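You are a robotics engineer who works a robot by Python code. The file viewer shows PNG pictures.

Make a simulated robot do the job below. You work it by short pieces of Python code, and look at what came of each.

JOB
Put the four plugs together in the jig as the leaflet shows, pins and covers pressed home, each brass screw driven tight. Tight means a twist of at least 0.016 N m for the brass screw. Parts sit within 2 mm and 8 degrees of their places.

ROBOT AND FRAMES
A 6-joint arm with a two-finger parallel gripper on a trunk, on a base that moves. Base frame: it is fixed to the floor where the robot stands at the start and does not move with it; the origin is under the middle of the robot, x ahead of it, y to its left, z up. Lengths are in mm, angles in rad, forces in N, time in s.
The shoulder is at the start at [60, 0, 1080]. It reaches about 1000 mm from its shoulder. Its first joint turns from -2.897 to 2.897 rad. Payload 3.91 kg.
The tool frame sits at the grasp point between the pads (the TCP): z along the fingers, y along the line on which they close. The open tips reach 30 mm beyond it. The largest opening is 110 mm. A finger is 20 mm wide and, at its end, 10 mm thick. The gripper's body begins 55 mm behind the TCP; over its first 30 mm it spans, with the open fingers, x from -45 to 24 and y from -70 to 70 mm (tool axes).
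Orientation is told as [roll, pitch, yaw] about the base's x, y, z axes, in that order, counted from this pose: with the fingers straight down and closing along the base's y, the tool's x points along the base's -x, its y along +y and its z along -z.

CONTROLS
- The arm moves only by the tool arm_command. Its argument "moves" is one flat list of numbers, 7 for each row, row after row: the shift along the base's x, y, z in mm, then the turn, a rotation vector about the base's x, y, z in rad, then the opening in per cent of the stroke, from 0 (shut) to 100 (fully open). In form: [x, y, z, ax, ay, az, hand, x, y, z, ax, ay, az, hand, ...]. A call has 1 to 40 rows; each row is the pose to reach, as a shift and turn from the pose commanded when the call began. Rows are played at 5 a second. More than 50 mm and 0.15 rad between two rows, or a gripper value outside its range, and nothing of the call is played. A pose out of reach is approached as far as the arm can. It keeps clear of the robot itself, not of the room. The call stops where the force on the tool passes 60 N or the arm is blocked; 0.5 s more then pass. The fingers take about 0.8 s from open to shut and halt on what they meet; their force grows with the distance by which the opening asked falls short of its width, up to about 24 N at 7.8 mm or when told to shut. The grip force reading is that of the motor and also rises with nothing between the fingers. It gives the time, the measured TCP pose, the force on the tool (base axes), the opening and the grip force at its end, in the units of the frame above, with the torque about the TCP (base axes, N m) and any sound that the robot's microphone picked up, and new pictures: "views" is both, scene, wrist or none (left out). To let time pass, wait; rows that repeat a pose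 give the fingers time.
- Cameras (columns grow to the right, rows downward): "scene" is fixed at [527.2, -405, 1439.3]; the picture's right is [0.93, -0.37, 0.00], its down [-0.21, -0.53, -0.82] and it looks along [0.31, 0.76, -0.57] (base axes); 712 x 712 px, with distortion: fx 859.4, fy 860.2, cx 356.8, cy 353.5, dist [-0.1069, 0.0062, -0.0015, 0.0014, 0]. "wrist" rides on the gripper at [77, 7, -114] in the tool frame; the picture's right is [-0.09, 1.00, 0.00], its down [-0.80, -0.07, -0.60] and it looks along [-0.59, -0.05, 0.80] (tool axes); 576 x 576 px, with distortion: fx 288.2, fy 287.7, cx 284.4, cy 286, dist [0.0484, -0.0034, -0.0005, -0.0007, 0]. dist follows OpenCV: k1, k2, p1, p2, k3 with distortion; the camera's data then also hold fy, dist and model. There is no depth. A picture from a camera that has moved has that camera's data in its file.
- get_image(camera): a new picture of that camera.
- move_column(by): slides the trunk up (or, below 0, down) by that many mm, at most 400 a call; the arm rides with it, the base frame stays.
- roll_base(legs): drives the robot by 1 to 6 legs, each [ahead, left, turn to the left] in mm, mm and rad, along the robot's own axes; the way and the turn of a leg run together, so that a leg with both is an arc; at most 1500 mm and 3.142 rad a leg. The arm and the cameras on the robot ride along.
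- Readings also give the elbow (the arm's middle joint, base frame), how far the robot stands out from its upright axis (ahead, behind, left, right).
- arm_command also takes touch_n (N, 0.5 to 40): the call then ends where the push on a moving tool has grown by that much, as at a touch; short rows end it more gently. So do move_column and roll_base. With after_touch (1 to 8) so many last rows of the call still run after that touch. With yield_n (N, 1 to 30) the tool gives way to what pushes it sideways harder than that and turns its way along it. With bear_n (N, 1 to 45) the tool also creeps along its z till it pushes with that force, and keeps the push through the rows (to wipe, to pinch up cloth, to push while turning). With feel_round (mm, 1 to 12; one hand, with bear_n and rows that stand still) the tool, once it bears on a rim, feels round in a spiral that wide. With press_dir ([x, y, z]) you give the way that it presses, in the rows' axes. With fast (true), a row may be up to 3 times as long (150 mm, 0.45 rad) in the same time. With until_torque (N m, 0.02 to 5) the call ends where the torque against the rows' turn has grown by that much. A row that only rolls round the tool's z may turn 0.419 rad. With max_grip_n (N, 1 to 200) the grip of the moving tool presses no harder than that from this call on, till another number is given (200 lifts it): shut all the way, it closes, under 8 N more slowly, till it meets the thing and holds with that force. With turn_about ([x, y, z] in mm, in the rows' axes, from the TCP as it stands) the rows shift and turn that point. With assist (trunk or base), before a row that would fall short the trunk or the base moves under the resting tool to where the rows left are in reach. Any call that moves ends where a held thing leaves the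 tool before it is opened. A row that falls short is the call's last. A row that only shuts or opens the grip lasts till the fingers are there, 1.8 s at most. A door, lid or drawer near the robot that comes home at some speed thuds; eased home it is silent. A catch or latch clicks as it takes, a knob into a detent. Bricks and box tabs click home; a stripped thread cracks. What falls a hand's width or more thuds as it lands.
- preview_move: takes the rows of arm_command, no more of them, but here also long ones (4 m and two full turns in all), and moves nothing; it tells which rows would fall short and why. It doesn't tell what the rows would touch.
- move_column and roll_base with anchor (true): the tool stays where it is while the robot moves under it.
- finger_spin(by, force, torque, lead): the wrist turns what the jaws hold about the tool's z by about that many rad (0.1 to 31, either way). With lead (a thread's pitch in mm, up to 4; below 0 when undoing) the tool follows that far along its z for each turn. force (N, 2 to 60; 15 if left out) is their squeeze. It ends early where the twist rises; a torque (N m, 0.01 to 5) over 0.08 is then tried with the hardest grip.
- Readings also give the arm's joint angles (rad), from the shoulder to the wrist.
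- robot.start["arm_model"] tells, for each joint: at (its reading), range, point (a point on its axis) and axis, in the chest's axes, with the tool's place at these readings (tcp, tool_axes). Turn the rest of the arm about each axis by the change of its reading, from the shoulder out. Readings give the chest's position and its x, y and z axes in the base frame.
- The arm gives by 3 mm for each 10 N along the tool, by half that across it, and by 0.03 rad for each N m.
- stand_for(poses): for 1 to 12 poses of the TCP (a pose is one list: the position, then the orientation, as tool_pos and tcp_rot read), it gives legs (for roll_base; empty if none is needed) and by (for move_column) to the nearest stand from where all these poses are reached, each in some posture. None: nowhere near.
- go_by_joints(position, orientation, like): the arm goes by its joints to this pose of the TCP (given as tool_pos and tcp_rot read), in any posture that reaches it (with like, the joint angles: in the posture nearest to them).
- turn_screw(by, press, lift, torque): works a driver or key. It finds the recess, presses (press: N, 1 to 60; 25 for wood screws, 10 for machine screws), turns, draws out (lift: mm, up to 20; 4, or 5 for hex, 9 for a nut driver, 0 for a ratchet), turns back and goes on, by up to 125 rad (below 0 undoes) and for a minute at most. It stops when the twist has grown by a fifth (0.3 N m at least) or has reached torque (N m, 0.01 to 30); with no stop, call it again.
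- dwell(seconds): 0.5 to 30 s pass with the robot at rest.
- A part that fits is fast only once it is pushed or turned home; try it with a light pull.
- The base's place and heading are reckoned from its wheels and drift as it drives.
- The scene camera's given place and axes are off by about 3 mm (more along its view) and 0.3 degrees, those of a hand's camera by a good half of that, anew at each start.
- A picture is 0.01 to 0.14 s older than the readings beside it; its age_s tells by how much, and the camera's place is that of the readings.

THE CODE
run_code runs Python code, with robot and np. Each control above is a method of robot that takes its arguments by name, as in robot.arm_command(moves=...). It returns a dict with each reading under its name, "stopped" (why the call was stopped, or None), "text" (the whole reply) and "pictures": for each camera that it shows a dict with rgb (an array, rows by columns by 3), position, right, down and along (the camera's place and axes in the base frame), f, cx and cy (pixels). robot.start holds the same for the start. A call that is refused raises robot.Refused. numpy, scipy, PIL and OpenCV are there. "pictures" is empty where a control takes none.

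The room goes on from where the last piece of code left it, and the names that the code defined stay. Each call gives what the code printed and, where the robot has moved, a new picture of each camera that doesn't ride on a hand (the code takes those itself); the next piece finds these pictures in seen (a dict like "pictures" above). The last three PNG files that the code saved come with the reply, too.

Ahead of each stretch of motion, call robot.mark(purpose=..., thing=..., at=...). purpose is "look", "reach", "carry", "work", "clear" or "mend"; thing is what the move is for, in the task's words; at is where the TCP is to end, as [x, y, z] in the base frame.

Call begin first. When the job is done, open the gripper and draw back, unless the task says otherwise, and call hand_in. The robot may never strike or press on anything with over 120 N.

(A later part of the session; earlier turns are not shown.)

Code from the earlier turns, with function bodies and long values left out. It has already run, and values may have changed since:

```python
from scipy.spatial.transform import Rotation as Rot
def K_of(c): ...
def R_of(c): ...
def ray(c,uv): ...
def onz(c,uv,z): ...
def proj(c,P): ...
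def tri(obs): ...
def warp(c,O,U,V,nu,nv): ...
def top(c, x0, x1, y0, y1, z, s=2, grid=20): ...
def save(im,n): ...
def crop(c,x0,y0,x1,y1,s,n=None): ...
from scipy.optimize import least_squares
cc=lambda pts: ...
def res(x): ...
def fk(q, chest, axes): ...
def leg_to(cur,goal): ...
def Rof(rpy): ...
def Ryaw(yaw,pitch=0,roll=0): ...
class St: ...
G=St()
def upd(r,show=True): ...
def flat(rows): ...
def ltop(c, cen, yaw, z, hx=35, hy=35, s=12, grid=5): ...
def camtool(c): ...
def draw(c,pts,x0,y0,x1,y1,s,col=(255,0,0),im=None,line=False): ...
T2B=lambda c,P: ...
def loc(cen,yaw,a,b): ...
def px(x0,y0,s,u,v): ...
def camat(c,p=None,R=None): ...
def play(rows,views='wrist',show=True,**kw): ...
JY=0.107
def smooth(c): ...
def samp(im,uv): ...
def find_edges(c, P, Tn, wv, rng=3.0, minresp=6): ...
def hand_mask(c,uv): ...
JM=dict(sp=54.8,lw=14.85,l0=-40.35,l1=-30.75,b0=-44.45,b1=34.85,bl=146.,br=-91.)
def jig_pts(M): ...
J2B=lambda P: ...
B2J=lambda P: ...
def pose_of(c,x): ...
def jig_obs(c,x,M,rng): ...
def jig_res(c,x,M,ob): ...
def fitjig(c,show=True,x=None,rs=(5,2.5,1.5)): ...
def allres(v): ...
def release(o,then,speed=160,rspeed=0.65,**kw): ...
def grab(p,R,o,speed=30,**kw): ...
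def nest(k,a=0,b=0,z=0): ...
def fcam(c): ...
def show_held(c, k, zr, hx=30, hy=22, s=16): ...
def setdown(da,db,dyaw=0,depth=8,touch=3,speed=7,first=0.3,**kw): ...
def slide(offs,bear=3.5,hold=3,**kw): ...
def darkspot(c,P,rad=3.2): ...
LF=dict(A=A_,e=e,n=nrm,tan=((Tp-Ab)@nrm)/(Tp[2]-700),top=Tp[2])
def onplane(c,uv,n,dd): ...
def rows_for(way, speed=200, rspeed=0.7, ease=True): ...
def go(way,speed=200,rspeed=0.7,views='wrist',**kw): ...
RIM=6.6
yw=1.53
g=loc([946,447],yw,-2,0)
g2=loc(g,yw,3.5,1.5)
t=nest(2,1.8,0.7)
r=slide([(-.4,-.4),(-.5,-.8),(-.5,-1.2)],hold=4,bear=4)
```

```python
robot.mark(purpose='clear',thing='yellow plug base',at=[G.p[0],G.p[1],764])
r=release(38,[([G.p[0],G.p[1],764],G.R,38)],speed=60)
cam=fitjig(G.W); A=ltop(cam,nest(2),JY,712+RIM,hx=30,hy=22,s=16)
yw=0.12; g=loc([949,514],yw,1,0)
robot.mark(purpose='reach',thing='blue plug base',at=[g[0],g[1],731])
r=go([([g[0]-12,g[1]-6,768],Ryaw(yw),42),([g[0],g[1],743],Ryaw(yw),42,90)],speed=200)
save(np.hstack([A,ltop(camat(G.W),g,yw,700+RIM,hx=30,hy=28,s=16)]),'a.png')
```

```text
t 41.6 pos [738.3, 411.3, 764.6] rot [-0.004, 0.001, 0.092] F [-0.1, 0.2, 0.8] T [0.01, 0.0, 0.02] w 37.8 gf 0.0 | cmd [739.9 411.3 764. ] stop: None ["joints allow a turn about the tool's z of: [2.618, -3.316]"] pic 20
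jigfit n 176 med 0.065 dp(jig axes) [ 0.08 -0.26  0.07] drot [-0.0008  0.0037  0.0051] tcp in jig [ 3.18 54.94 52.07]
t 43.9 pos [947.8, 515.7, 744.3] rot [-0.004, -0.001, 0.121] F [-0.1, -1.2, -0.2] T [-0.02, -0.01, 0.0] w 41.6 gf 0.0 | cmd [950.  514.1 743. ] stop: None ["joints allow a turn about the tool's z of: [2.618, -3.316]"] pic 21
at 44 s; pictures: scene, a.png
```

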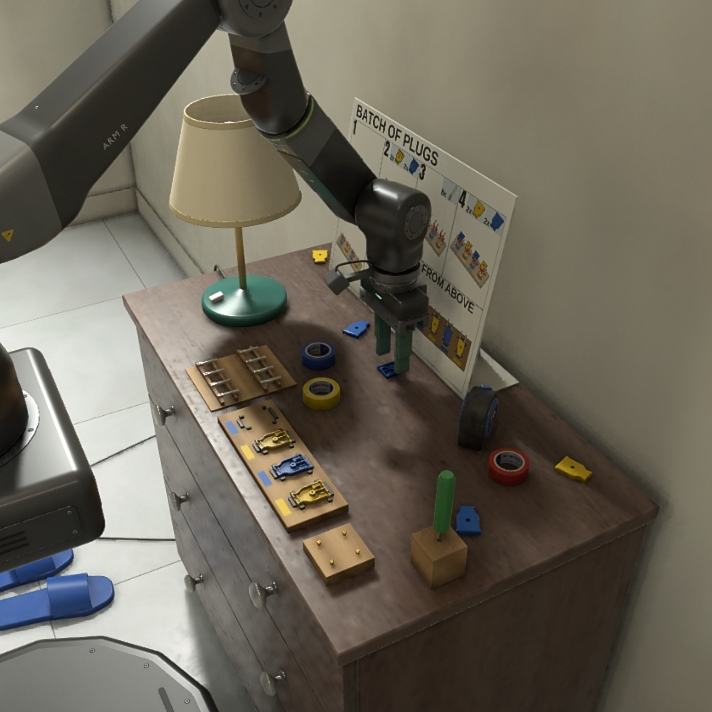

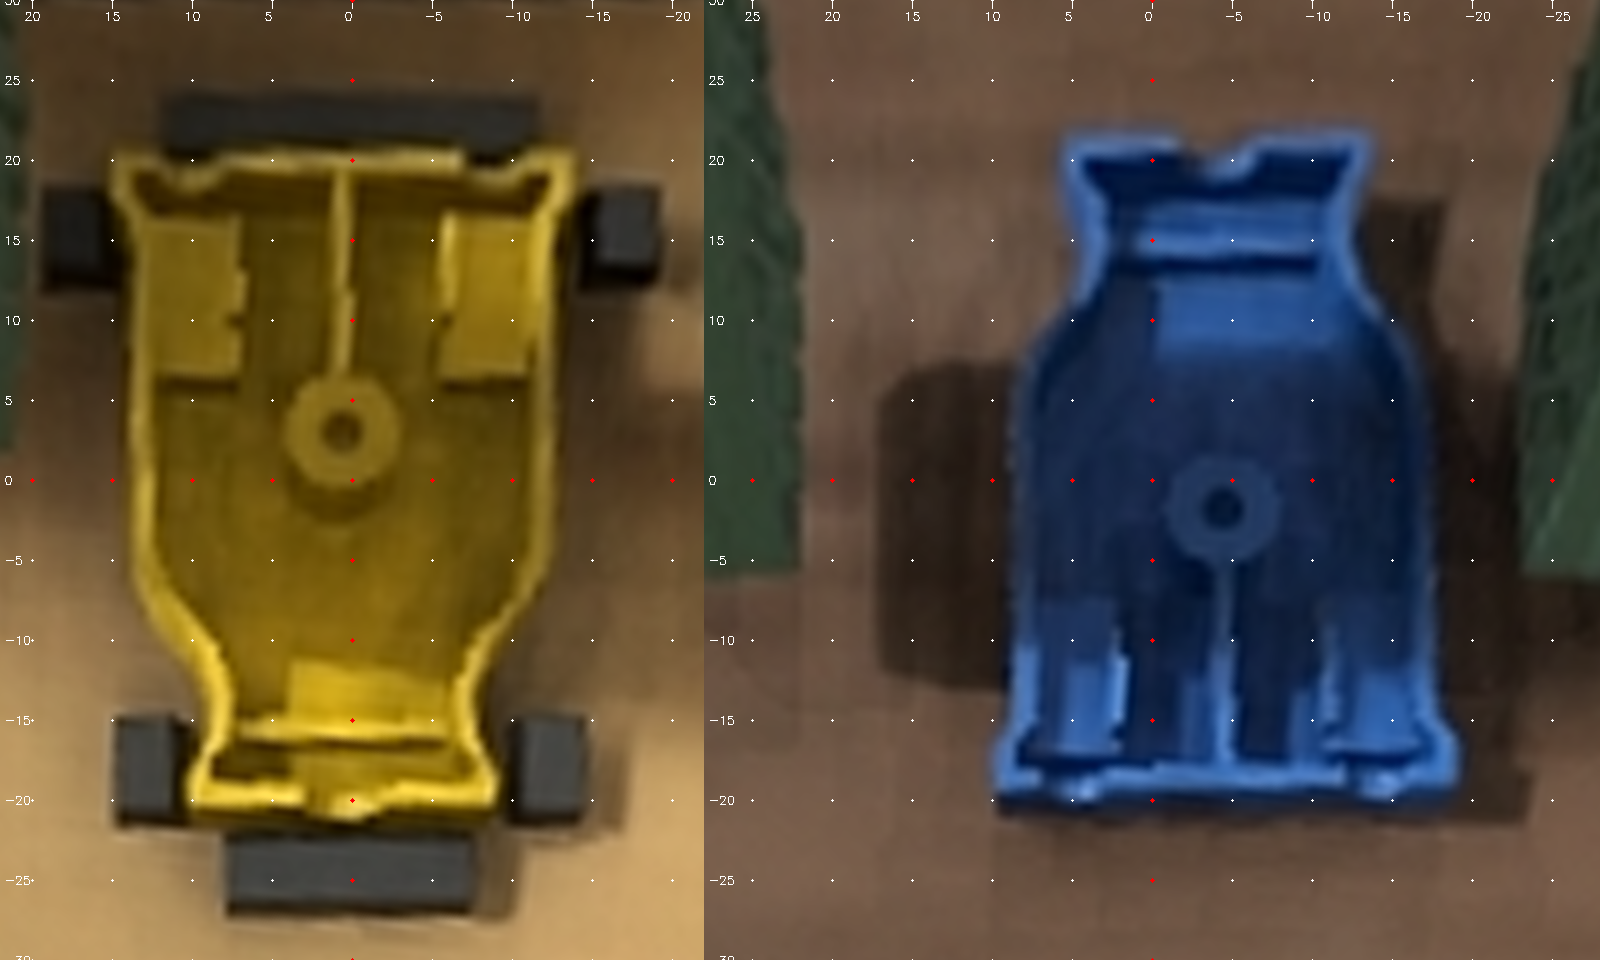

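```python
g2=loc(g,yw,-0.5,-3.9)
rows=rows_for([([g2[0],g2[1],739],Ryaw(yw+.015),42),([g2[0],g2[1],730.8],Ryaw(yw+.015),38)],speed=30); rows+=[(rows[-1][0],rows[-1][1],0)]
r=play(rows)
t=nest(3,2.0,0.0)
robot.mark(purpose='carry',thing='blue plug base',at=[t[0],t[1],743])
if 24<r['width']<29:
    way=[([g2[0]-10,g2[1]-2,762],Ryaw(yw+.1),0),([850,485,778],Ryaw(1.5),0),([t[0]+6,t[1],766],Ryaw(JY+np.pi-.12),0),([t[0],t[1],749.5],Ryaw(JY+np.pi),0,70)]
    rows=rows_for(way,speed=170,rspeed=0.74); print(len(rows),robot.preview_move(moves=flat(rows))['text'])
    r=play(rows)
fitjig(G.W); save(show_held(G.W,3,-24.2),'a.png')
crop(G.W,0,0,576,340,2.5,'w.png')
```

```text
t 45.4 pos [949.9, 512.4, 730.8] rot [-0.005, 0.002, 0.138] F [0.4, 0.0, 0.0] T [0.01, -0.01, 0.01] w 26.7 gf 23.7 | cmd [950.  510.2 730.8] stop: None ["joints allow a turn about the tool's z of: [2.618, -3.142]"] pic 22
23 every row is in reach
t 50.4 pos [731.9, 467.1, 750.0] rot [0.0, -0.002, -3.03] F [0.3, 0.1, -0.5] T [-0.01, -0.02, 0.0] w 26.4 gf 23.8 | cmd [732.9 465.3 749.5] stop: None ["joints allow a turn about the tool's z of: [5.76, -0.349]"] pic 23
jigfit n 135 med 0.135 dp(jig axes) [ 0.49 -0.1   0.64] drot [-0.0008 -0.0145 -0.0004] tcp in jig [  2.49 109.5   38.14]
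at 50 s; pictures: scene, a.png, w.png
```

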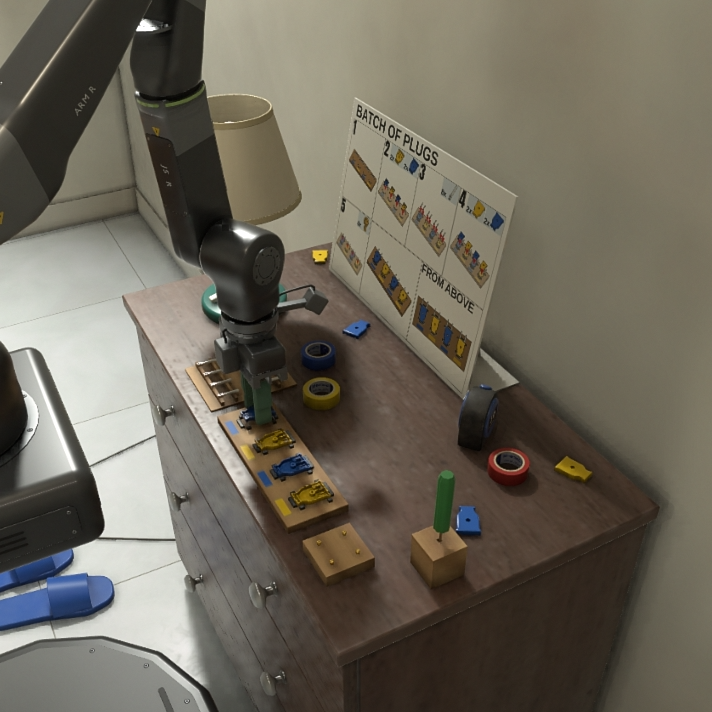

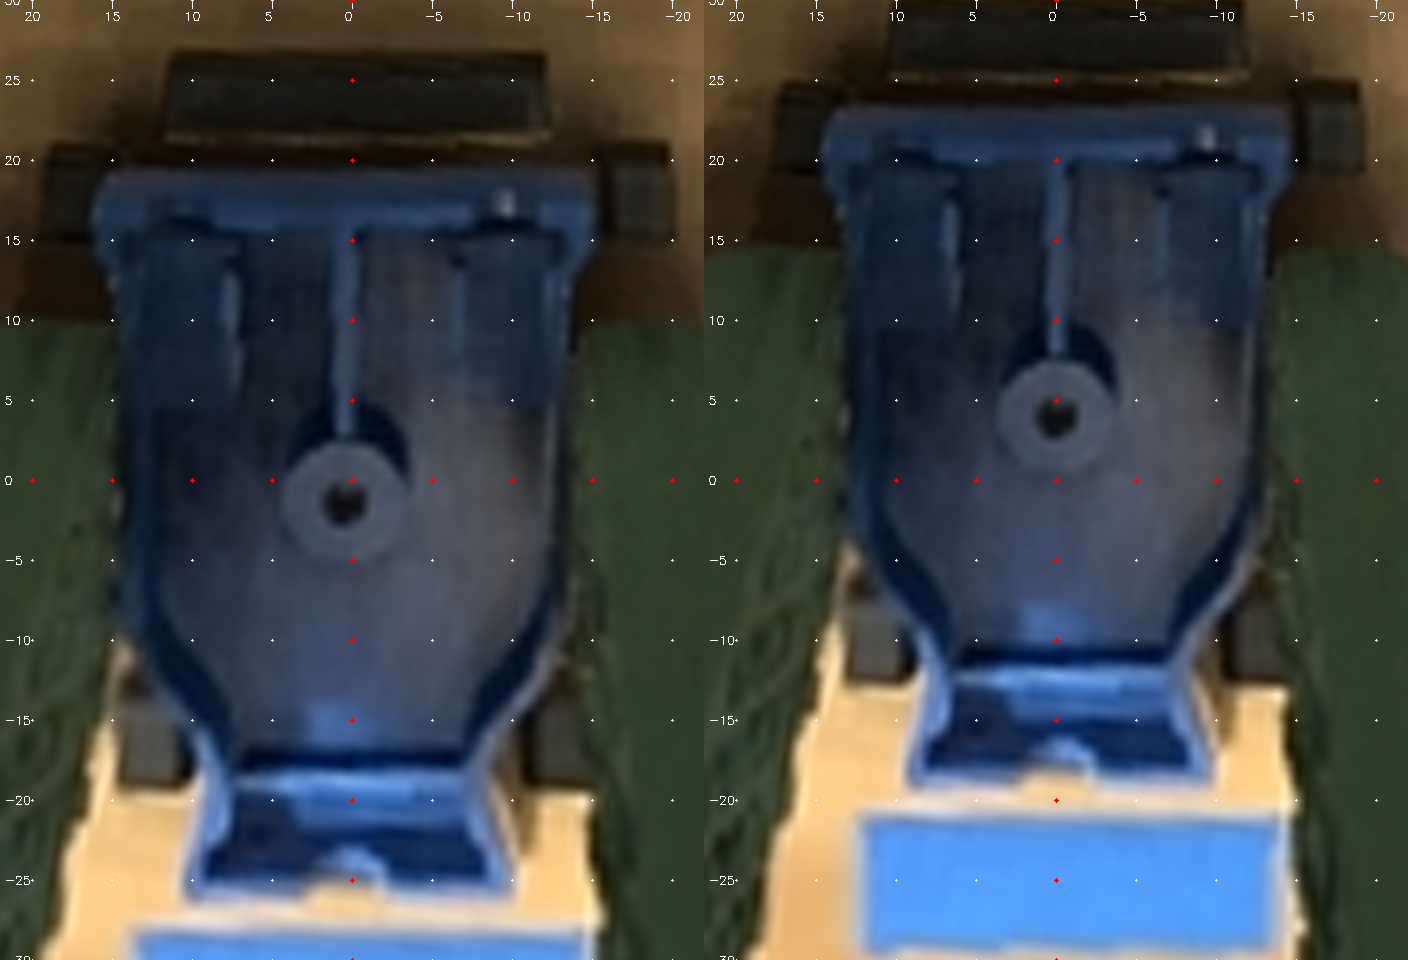

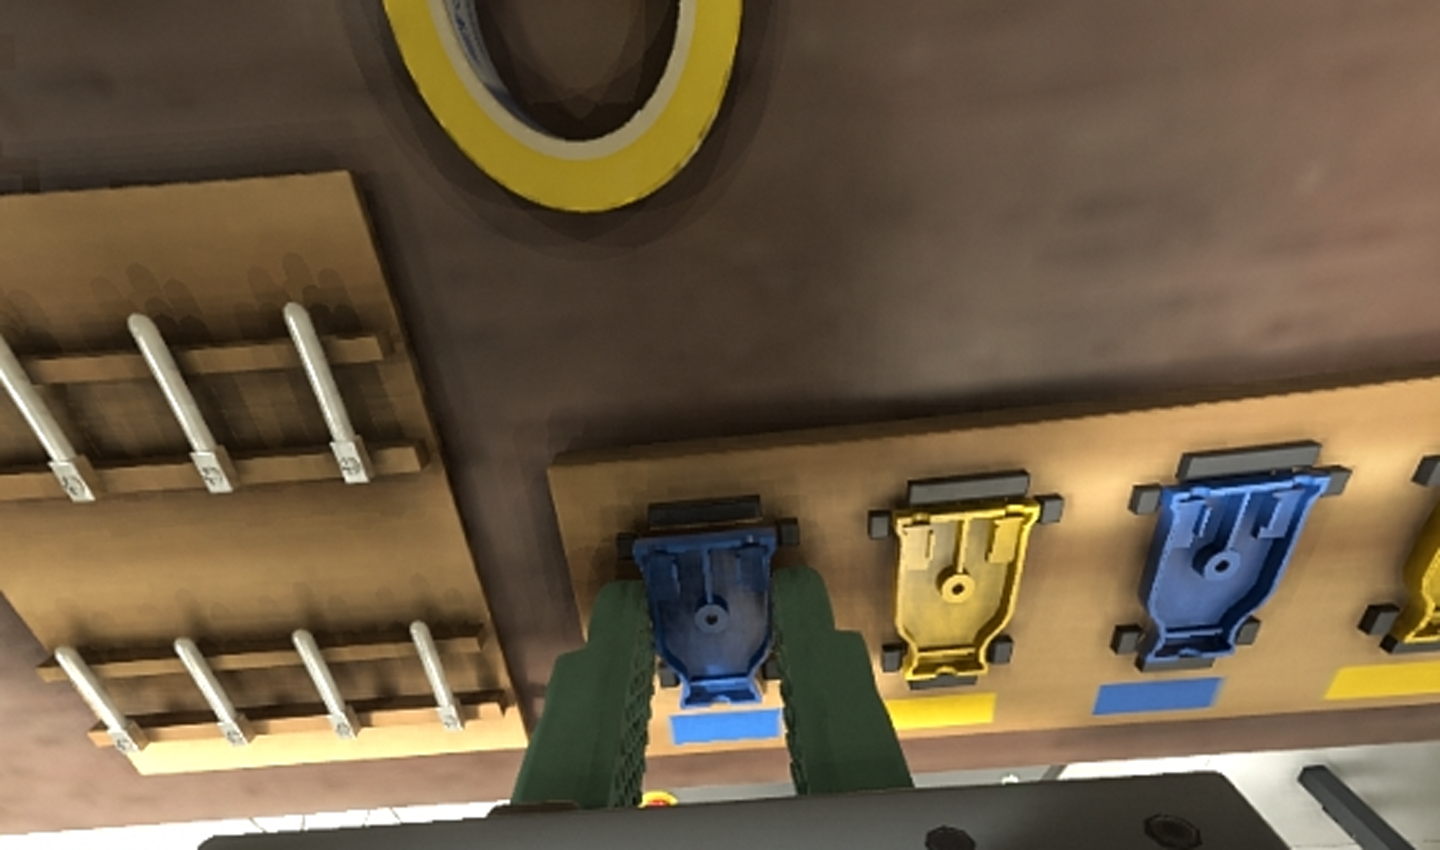

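```python
cam=fcam(G.W)
for k in (1,2): print(k,B2J(onz(cam,darkspot(cam,nest(k,3.1,.4,RIM),2.8),712+RIM))-[0,(k-1)*JM['sp'],0])
crop(G.W,40,110,180,210,10,'a.png')
crop(G.W,340,170,550,285,7,'b.png')
save(ltop(cam,J2B([0,205,0]),JY,712,hx=65,hy=70,s=10),'w.png')
```

```text
1 [2.6435471  0.11938204 6.6       ]
2 [2.60487546 0.18218814 6.6       ]
at 50 s; pictures: a.png, b.png, w.png
```

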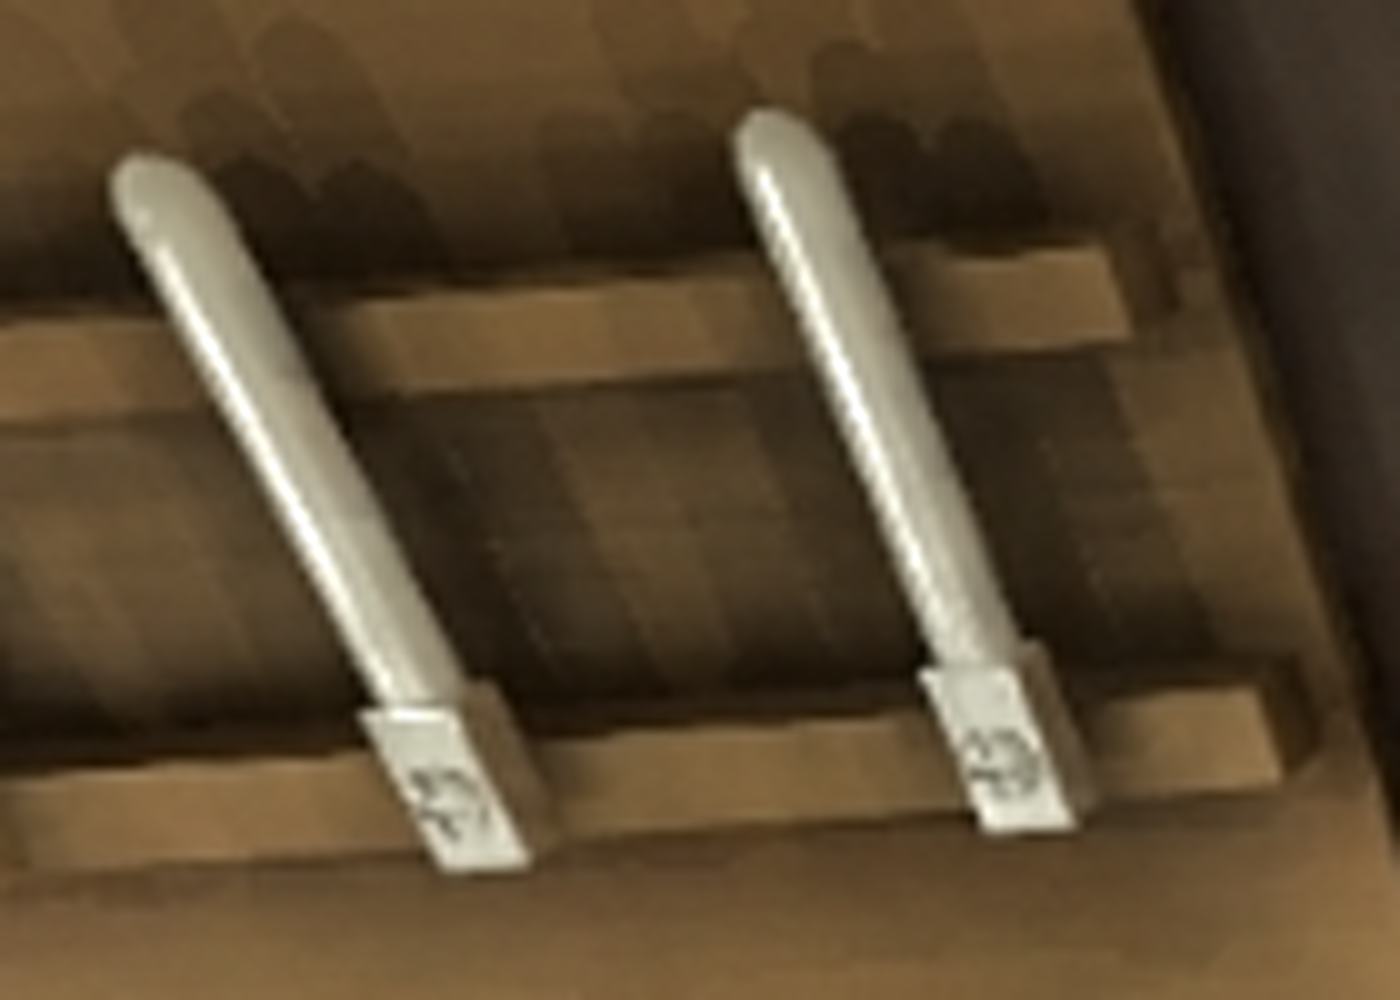

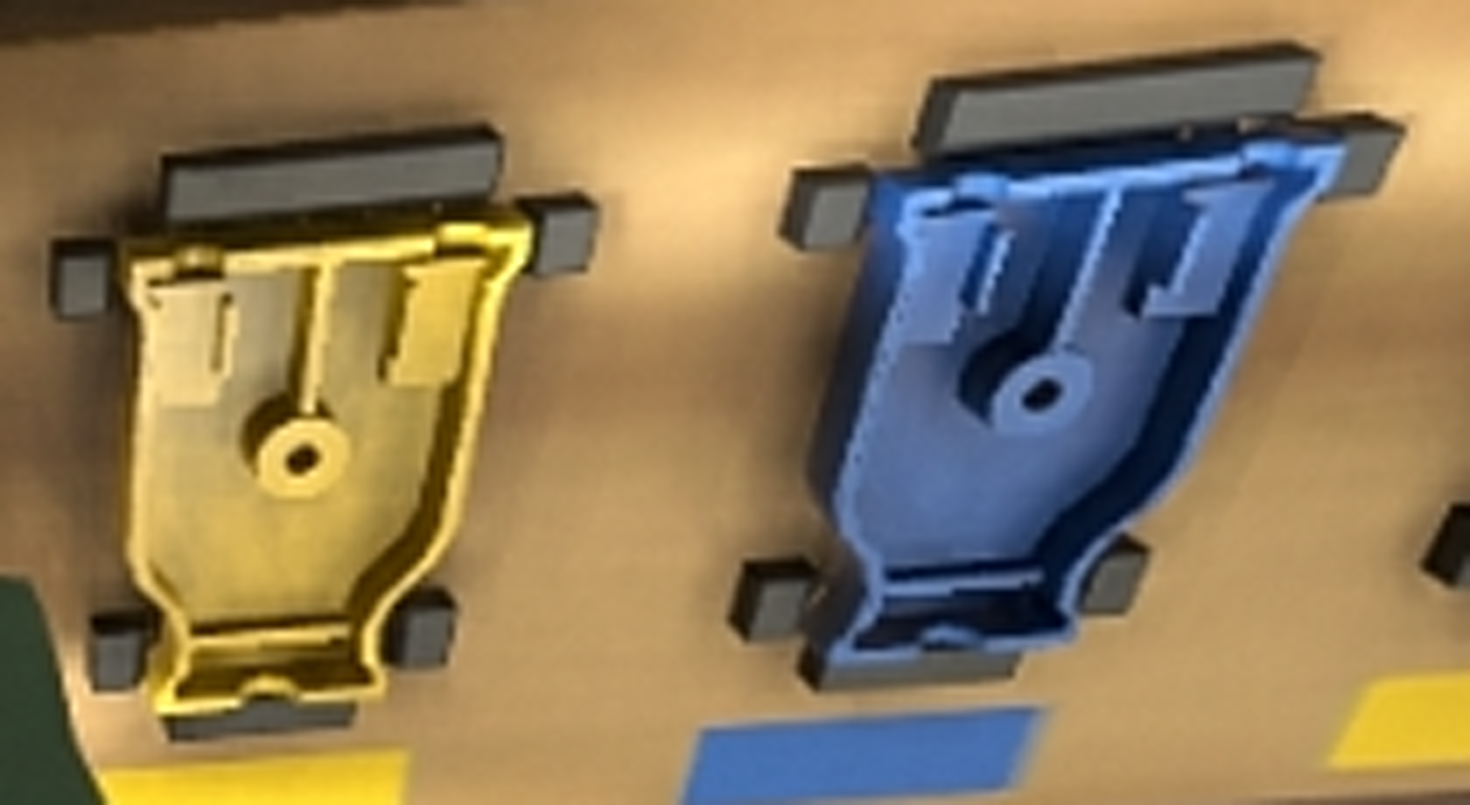

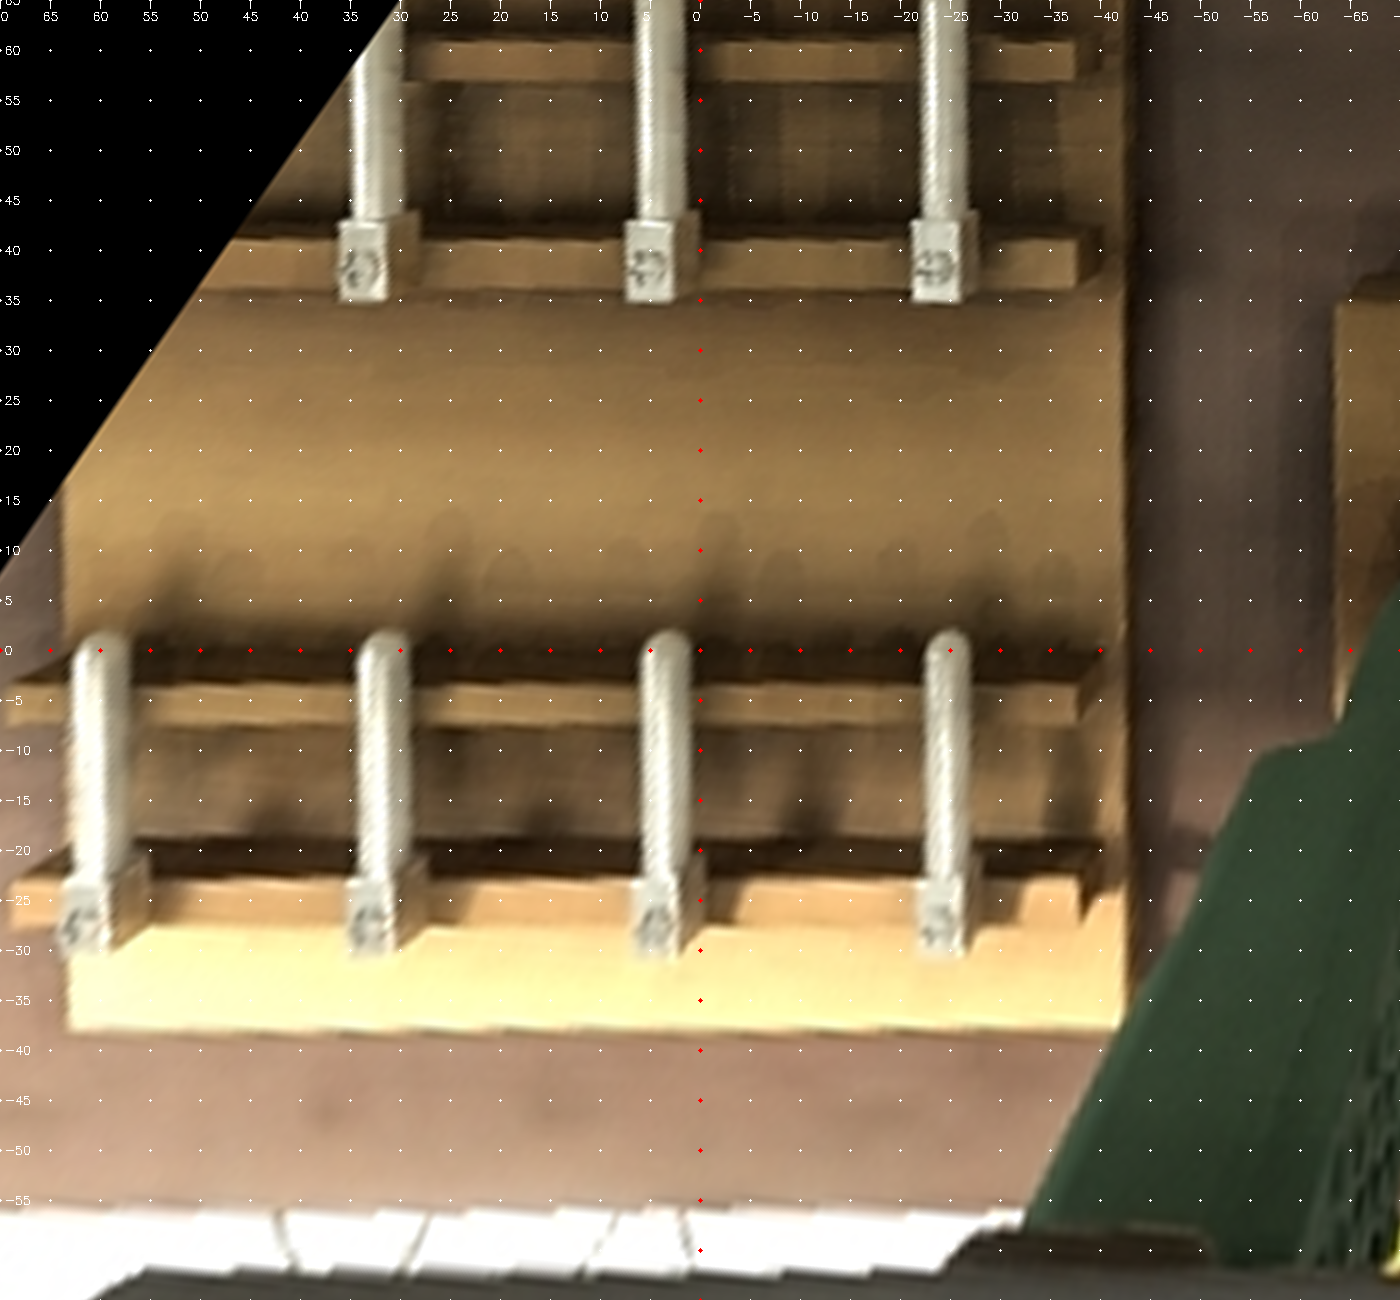

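```python
r=setdown(-1.3,0.0,depth=10)
save(show_held(G.W,3,-24.2),'a.png')
```

```text
t 52.7 pos [731.1, 464.3, 743.5] rot [-0.002, -0.003, -3.035] F [-1.1, -0.7, 0.9] T [0.04, 0.02, -0.02] w 26.4 gf 24.0 | cmd [731.7 465.2 743.5] stop: stopped in row 9: the force on the tool changed by as much as was asked; the commanded pose now lies on the row's line, as far along as the tool got ["joints allow a turn about the tool's z of: [5.76, -0.349]", "stopped in row 9: the force on the tool changed by as much as was asked; the commanded pose now lies on the row's line, as far along as the tool got"] pic 24
jigfit n 124 med 0.134 dp(jig axes) [ 0.57 -0.65 -0.98] drot [-0.002  -0.0154  0.0018] tcp in jig [  1.27 108.95  30.52]
at 53 s; pictures: scene, a.png
```

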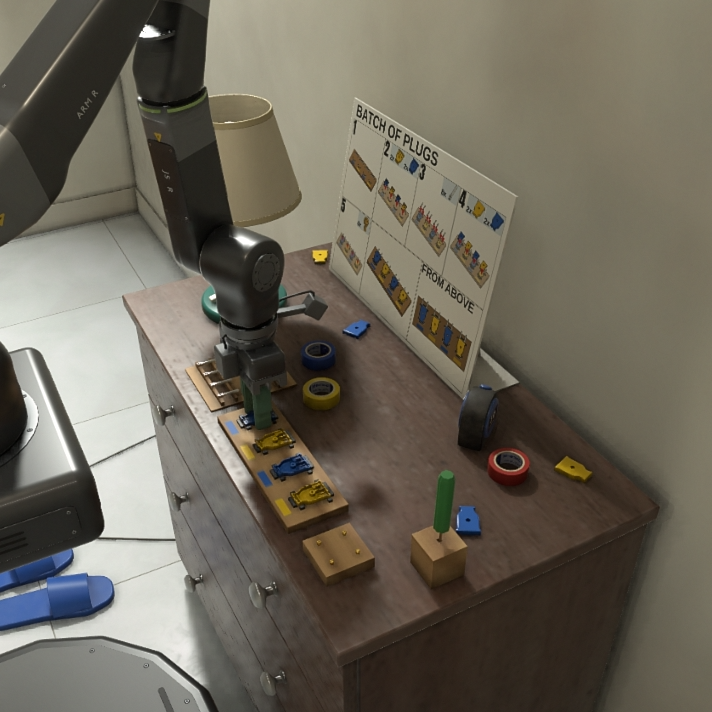

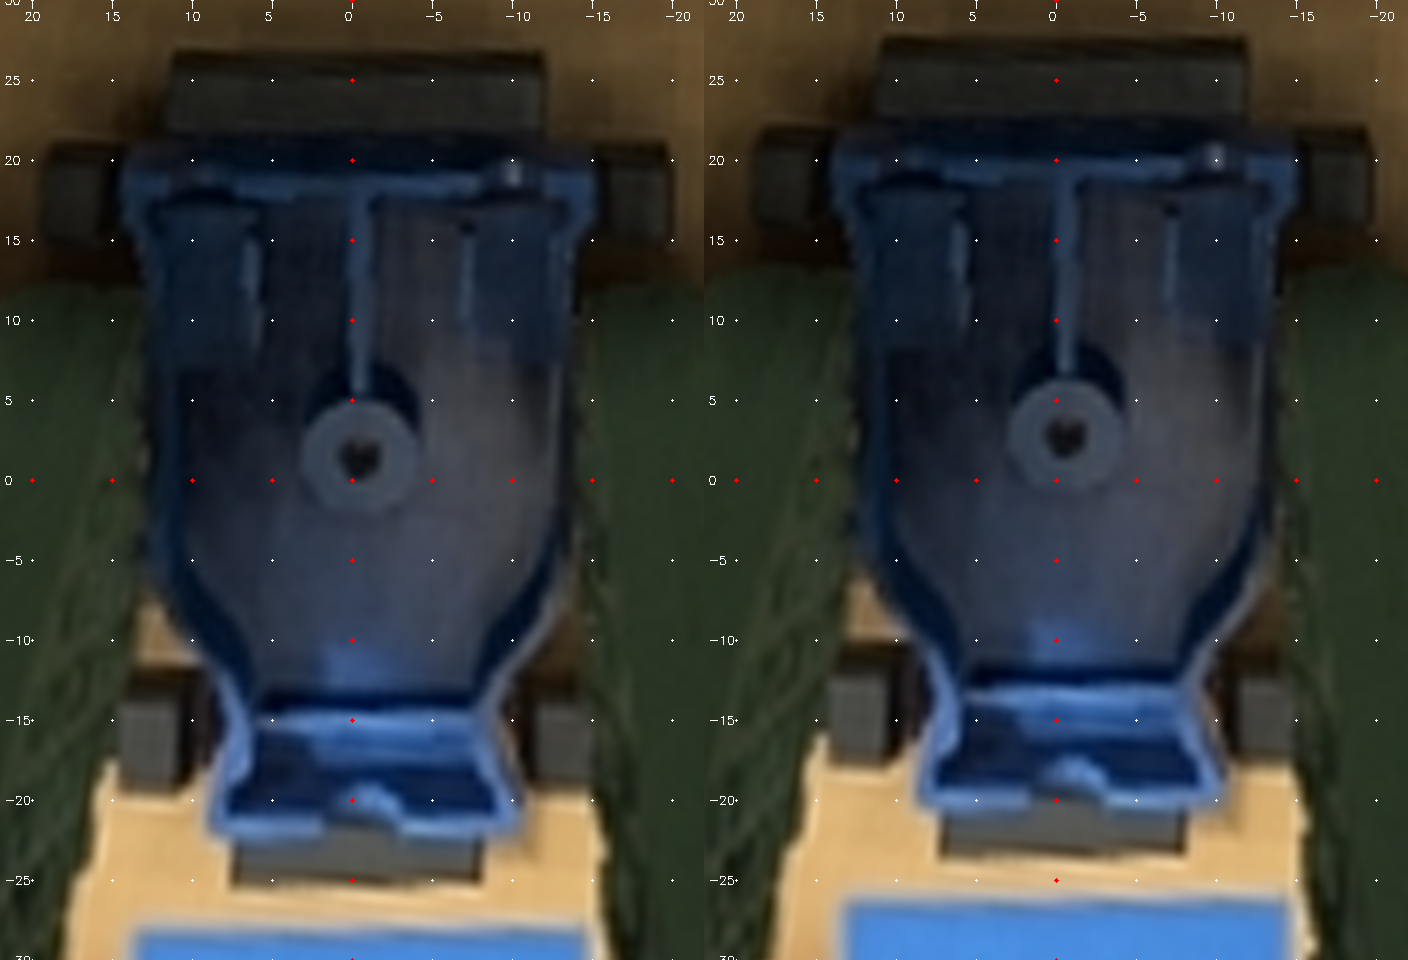

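```python
S=seen['scene'];L=G.last
pts,ax,tcp,TR=fk(L['joint angles'],L['chest position'],L['chest axes'])
w6=pts[5];a6=ax[5];a5=ax[4]
def circ(c,n,r):
    n=n/np.linalg.norm(n);u=np.cross(n,[0.3,0.2,1]);u/=np.linalg.norm(u);v=np.cross(n,u);t=np.linspace(0,2*np.pi,40)
    return c+r*(np.cos(t)[:,None]*u+np.sin(t)[:,None]*v)
box=(90,0,350,380);im=crop(S,*box,3.5).copy()
for off,col in((-36,(255,0,0)),(33,(255,255,0)),(101,(0,255,0))):
    im=draw(S,circ(w6+a6*off,a6,45),*box,3.5,col,im=im,line=True)
wc=w6+a6*65
n5=np.cross(a6,a5)
for s in (60,130,200):
    c0=wc-a5*s; im=draw(S,[c0+a6*36*i+n5*40*j for i,j in((1,1),(1,-1),(-1,-1),(-1,1),(1,1))],*box,3.5,(0,255,255),im=im,line=True)
save(im,'a.png'); print((wc-pts[4])-a5*((wc-pts[4])@a5))
```

```text
[ 0.08145802 -0.11019809 -0.01092345]
at 53 s; pictures: a.png
```

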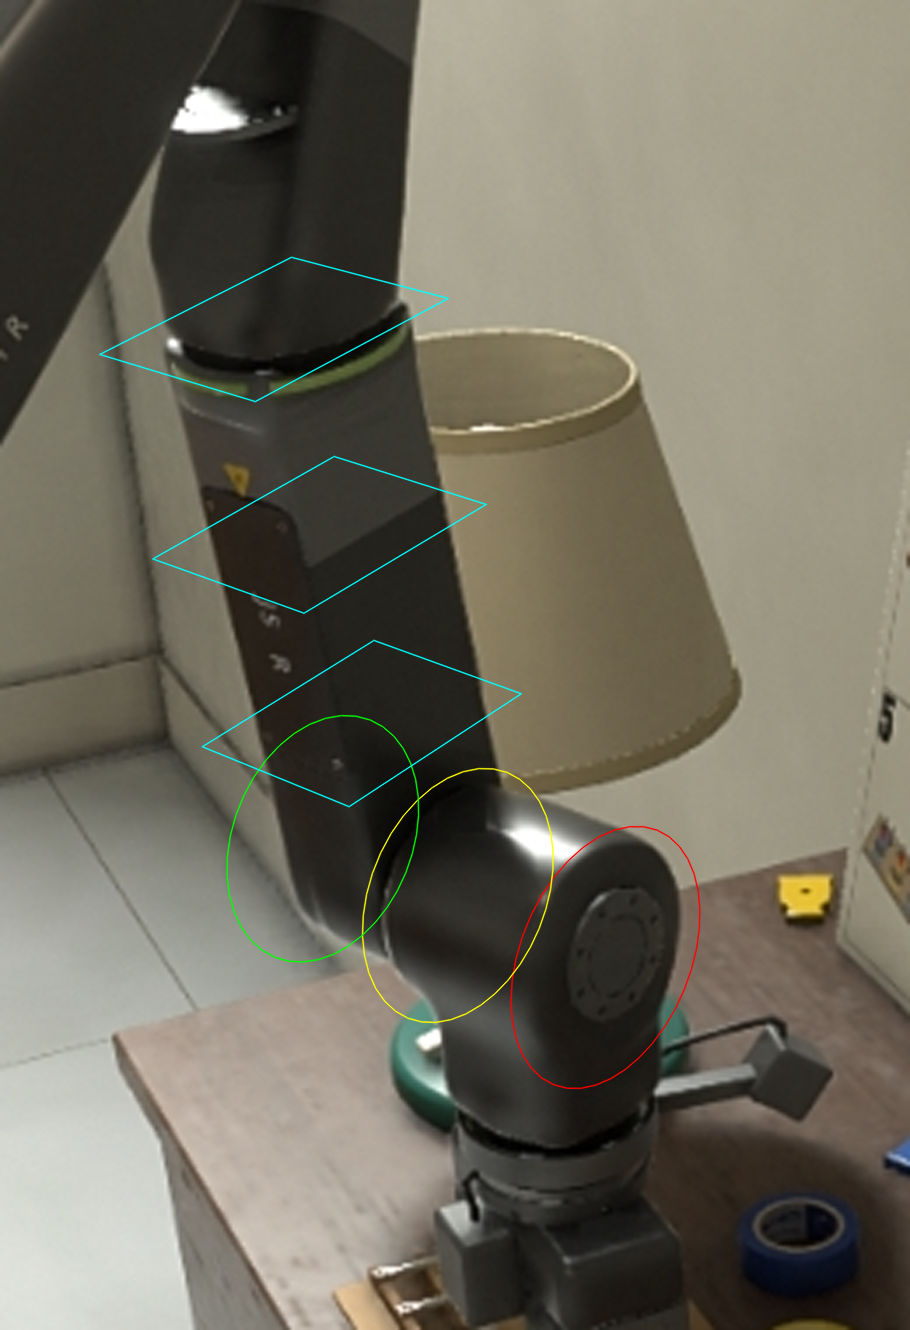

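```python
LAMP=np.array([803.,775.])
def ik(p,R,q0=None,chest=None,axes=None):
    L=G.last; chest=L['chest position'] if chest is None else chest; axes=L['chest axes'] if axes is None else axes
    q0=np.array(L['joint angles'] if q0 is None else q0,float); idx=[0,1,3,4,5,6]
    def f(v):
        q=np.zeros(7);q[idx]=v;_,_,t,Rr=fk(q,chest,axes)
        u,s,vt=np.linalg.svd(Rr)
        return np.r_[t-p,200*Rot.from_matrix(u@vt@R.T).as_rotvec()]
    o=least_squares(f,q0[idx]);q=np.zeros(7);q[idx]=o.x;return q,np.abs(o.fun).max()
def spheres(q,chest,axes,width=40):
    pts,ax,t,R=fk(q,chest,axes);out=[]
    w6=pts[5];wc=w6+ax[5]*65
    def cap(a,b,r,nm,n=8):
        for s in np.linspace(0,1,n): out.append((a+(b-a)*s,r,nm))
    cap(pts[1],pts[3],60,'upper');cap(pts[3],pts[4],50,'elbow',4);cap(pts[4],wc,42,'forearm',16);cap(w6,wc,42,'wrist',4)
    cap(w6,t+R@[0,0,-125],40,'flange',5)
    for x in(-24,0,24):
        for y in np.linspace(-56,56,5):
            for z in(-55,-82,-110): out.append((t+R@[x,y,z],2,'body'))
    for y in(-25,25):
        for z in(-70,-112): out.append((t+R@[-46,y,z],2,'box'))
    out.append((t+R@[84,7,-122],22,'camera'));out.append((t+R@[55,7,-132],14,'camera'))
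    for y in(-1,1):
        for z in(25,0,-30): out.append((t+R@[0,y*(width/2+7),z],12,'finger'))
    return out
def segd(p,a,b):
    a=np.array(a,float);b=np.array(b,float);s=np.clip((p-a)@(b-a)/((b-a)@(b-a)),0,1);return np.linalg.norm(p-a-s*(b-a))
def d_lamp(p):
    r_=np.linalg.norm(p[:2]-LAMP);q=np.array([r_,p[2]])
    d=min(segd(q,[101,887],[64,1028]),segd(q,[0,887],[101,887]),segd(q,[0,1028],[64,1028]))
    if 887<p[2]<1028 and r_<101-(p[2]-887)*37/141: d=-d
    return min(d,segd(q,[0,700],[0,890])-5,segd(q,[0,715],[60,712])-12)
def d_leaf(p):
    up=LF['n']*LF['tan']+[0,0,1];Ln=np.linalg.norm(up);up=up/Ln;v=p-LF['A'];a=v@LF['e'];b=v@up;c_=v@np.cross(LF['e'],up)
    return np.linalg.norm([max(-2-a,0,a-422),max(b-297*Ln,0),c_])-1
def d_drv(p): return segd(p,[850,152,745],[850,152,850])-13
def d_tape(p): return segd(p,[990,335,735],[1010,350,735])-42
OBST=dict(lamp=d_lamp,leaflet=d_leaf,driver=d_drv,tape=d_tape)
def clear(p,R,q0=None,chest=None,axes=None,width=40):
    L=G.last; chest=L['chest position'] if chest is None else chest; axes=L['chest axes'] if axes is None else axes
    q,e=ik(np.array(p,float),R,q0,chest,axes);S_=spheres(q,chest,axes,width);res={}
    for k,f in OBST.items():
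        d,nm=min((f(c_)-r_,nm) for c_,r_,nm in S_);res[k]=(round(float(d)),nm)
    return res,q,e
def check(rows,**kw):
    q=None;best={}
    for i,(p,R,o) in enumerate(rows):
        res,q,e=clear(p,R,q,width=o,**kw)
        if e>1: print('row',i,'ik miss',e)
        for k,v in res.items():
            if k not in best or v[0]<best[k][0]: best[k]=v+(i,)
    return best
q0=[0.0,1.0,0,1.9,0,.3,0.3]
for a,b in[(-9.5,180),(-9.5,265),(55.5,237),(55.5,265)]:
    for pit in(0,-.14): print(a,b,pit,clear(J2B([a,b,30]),Ryaw(JY,pit),q0)[0]['lamp'])
robot.mark(purpose='clear',thing='blue plug base',at=[G.p[0],G.p[1],764])
r=release(38,[([G.p[0],G.p[1],764],G.R,38)],speed=60)
cam=fitjig(G.W); A=ltop(cam,nest(3),JY,712+RIM,hx=30,hy=22,s=16)
t=J2B([-9.5,180,0])
way=[(J2B([-3,135,62]),Ryaw(JY+2.0),14),(J2B([-8,172,58]),Ryaw(JY+.2),14),([t[0],t[1],755],Ryaw(JY),14,70)]
rows=rows_for(way,rspeed=0.74);print(check(rows))
robot.mark(purpose='reach',thing='pin',at=[t[0],t[1],741])
r=play(rows)
cam=fitjig(G.W)
save(np.hstack([A,ltop(camat(G.W),t,JY,712,hx=30,hy=28,s=16)]),'a.png')
crop(G.W,0,0,576,340,2.5,'w.png')
```

```text
-9.5 180 0 (99, 'body')
-9.5 180 -0.14 (111, 'body')
-9.5 265 0 (41, 'body')
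-9.5 265 -0.14 (48, 'body')
55.5 237 0 (20, 'forearm')
55.5 237 -0.14 (38, 'body')
55.5 265 0 (2, 'forearm')
55.5 265 -0.14 (20, 'flange')
t 54.2 pos [730.2, 465.9, 762.7] rot [0.0, -0.005, -3.035] F [-0.4, -0.3, -0.3] T [0.03, -0.01, -0.01] w 38.4 gf 0.1 | cmd [731.7 465.2 764. ] stop: None ["joints allow a turn about the tool's z of: [5.76, -0.349]"] pic 25
jigfit n 137 med 0.114 dp(jig axes) [ 0.51  0.35 -2.94] drot [-0.0006 -0.0139  0.0008] tcp in jig [  1.21 109.95  49.06]
{'lamp': (96, 'body', 22), 'leaflet': (201, 'camera', 0), 'driver': (245, 'camera', 6), 'tape': (198, 'camera', 1)}
t 59.6 pos [712.8, 535.2, 752.2] rot [0.0, 0.004, 0.108] F [0.5, 0.2, 0.4] T [0.02, 0.01, 0.05] w 14.3 gf 0.1 | cmd [714.  534.1 755. ] stop: None ["joints allow a turn about the tool's z of: [2.443, -3.665]"] pic 26
jigfit n 72 med 0.09 dp(jig axes) [ 0.64  0.17 -4.28] drot [-0.0065 -0.0102  0.0001] tcp in jig [ -8.86 180.17  38.72]
at 60 s; pictures: scene, a.png, w.png
```

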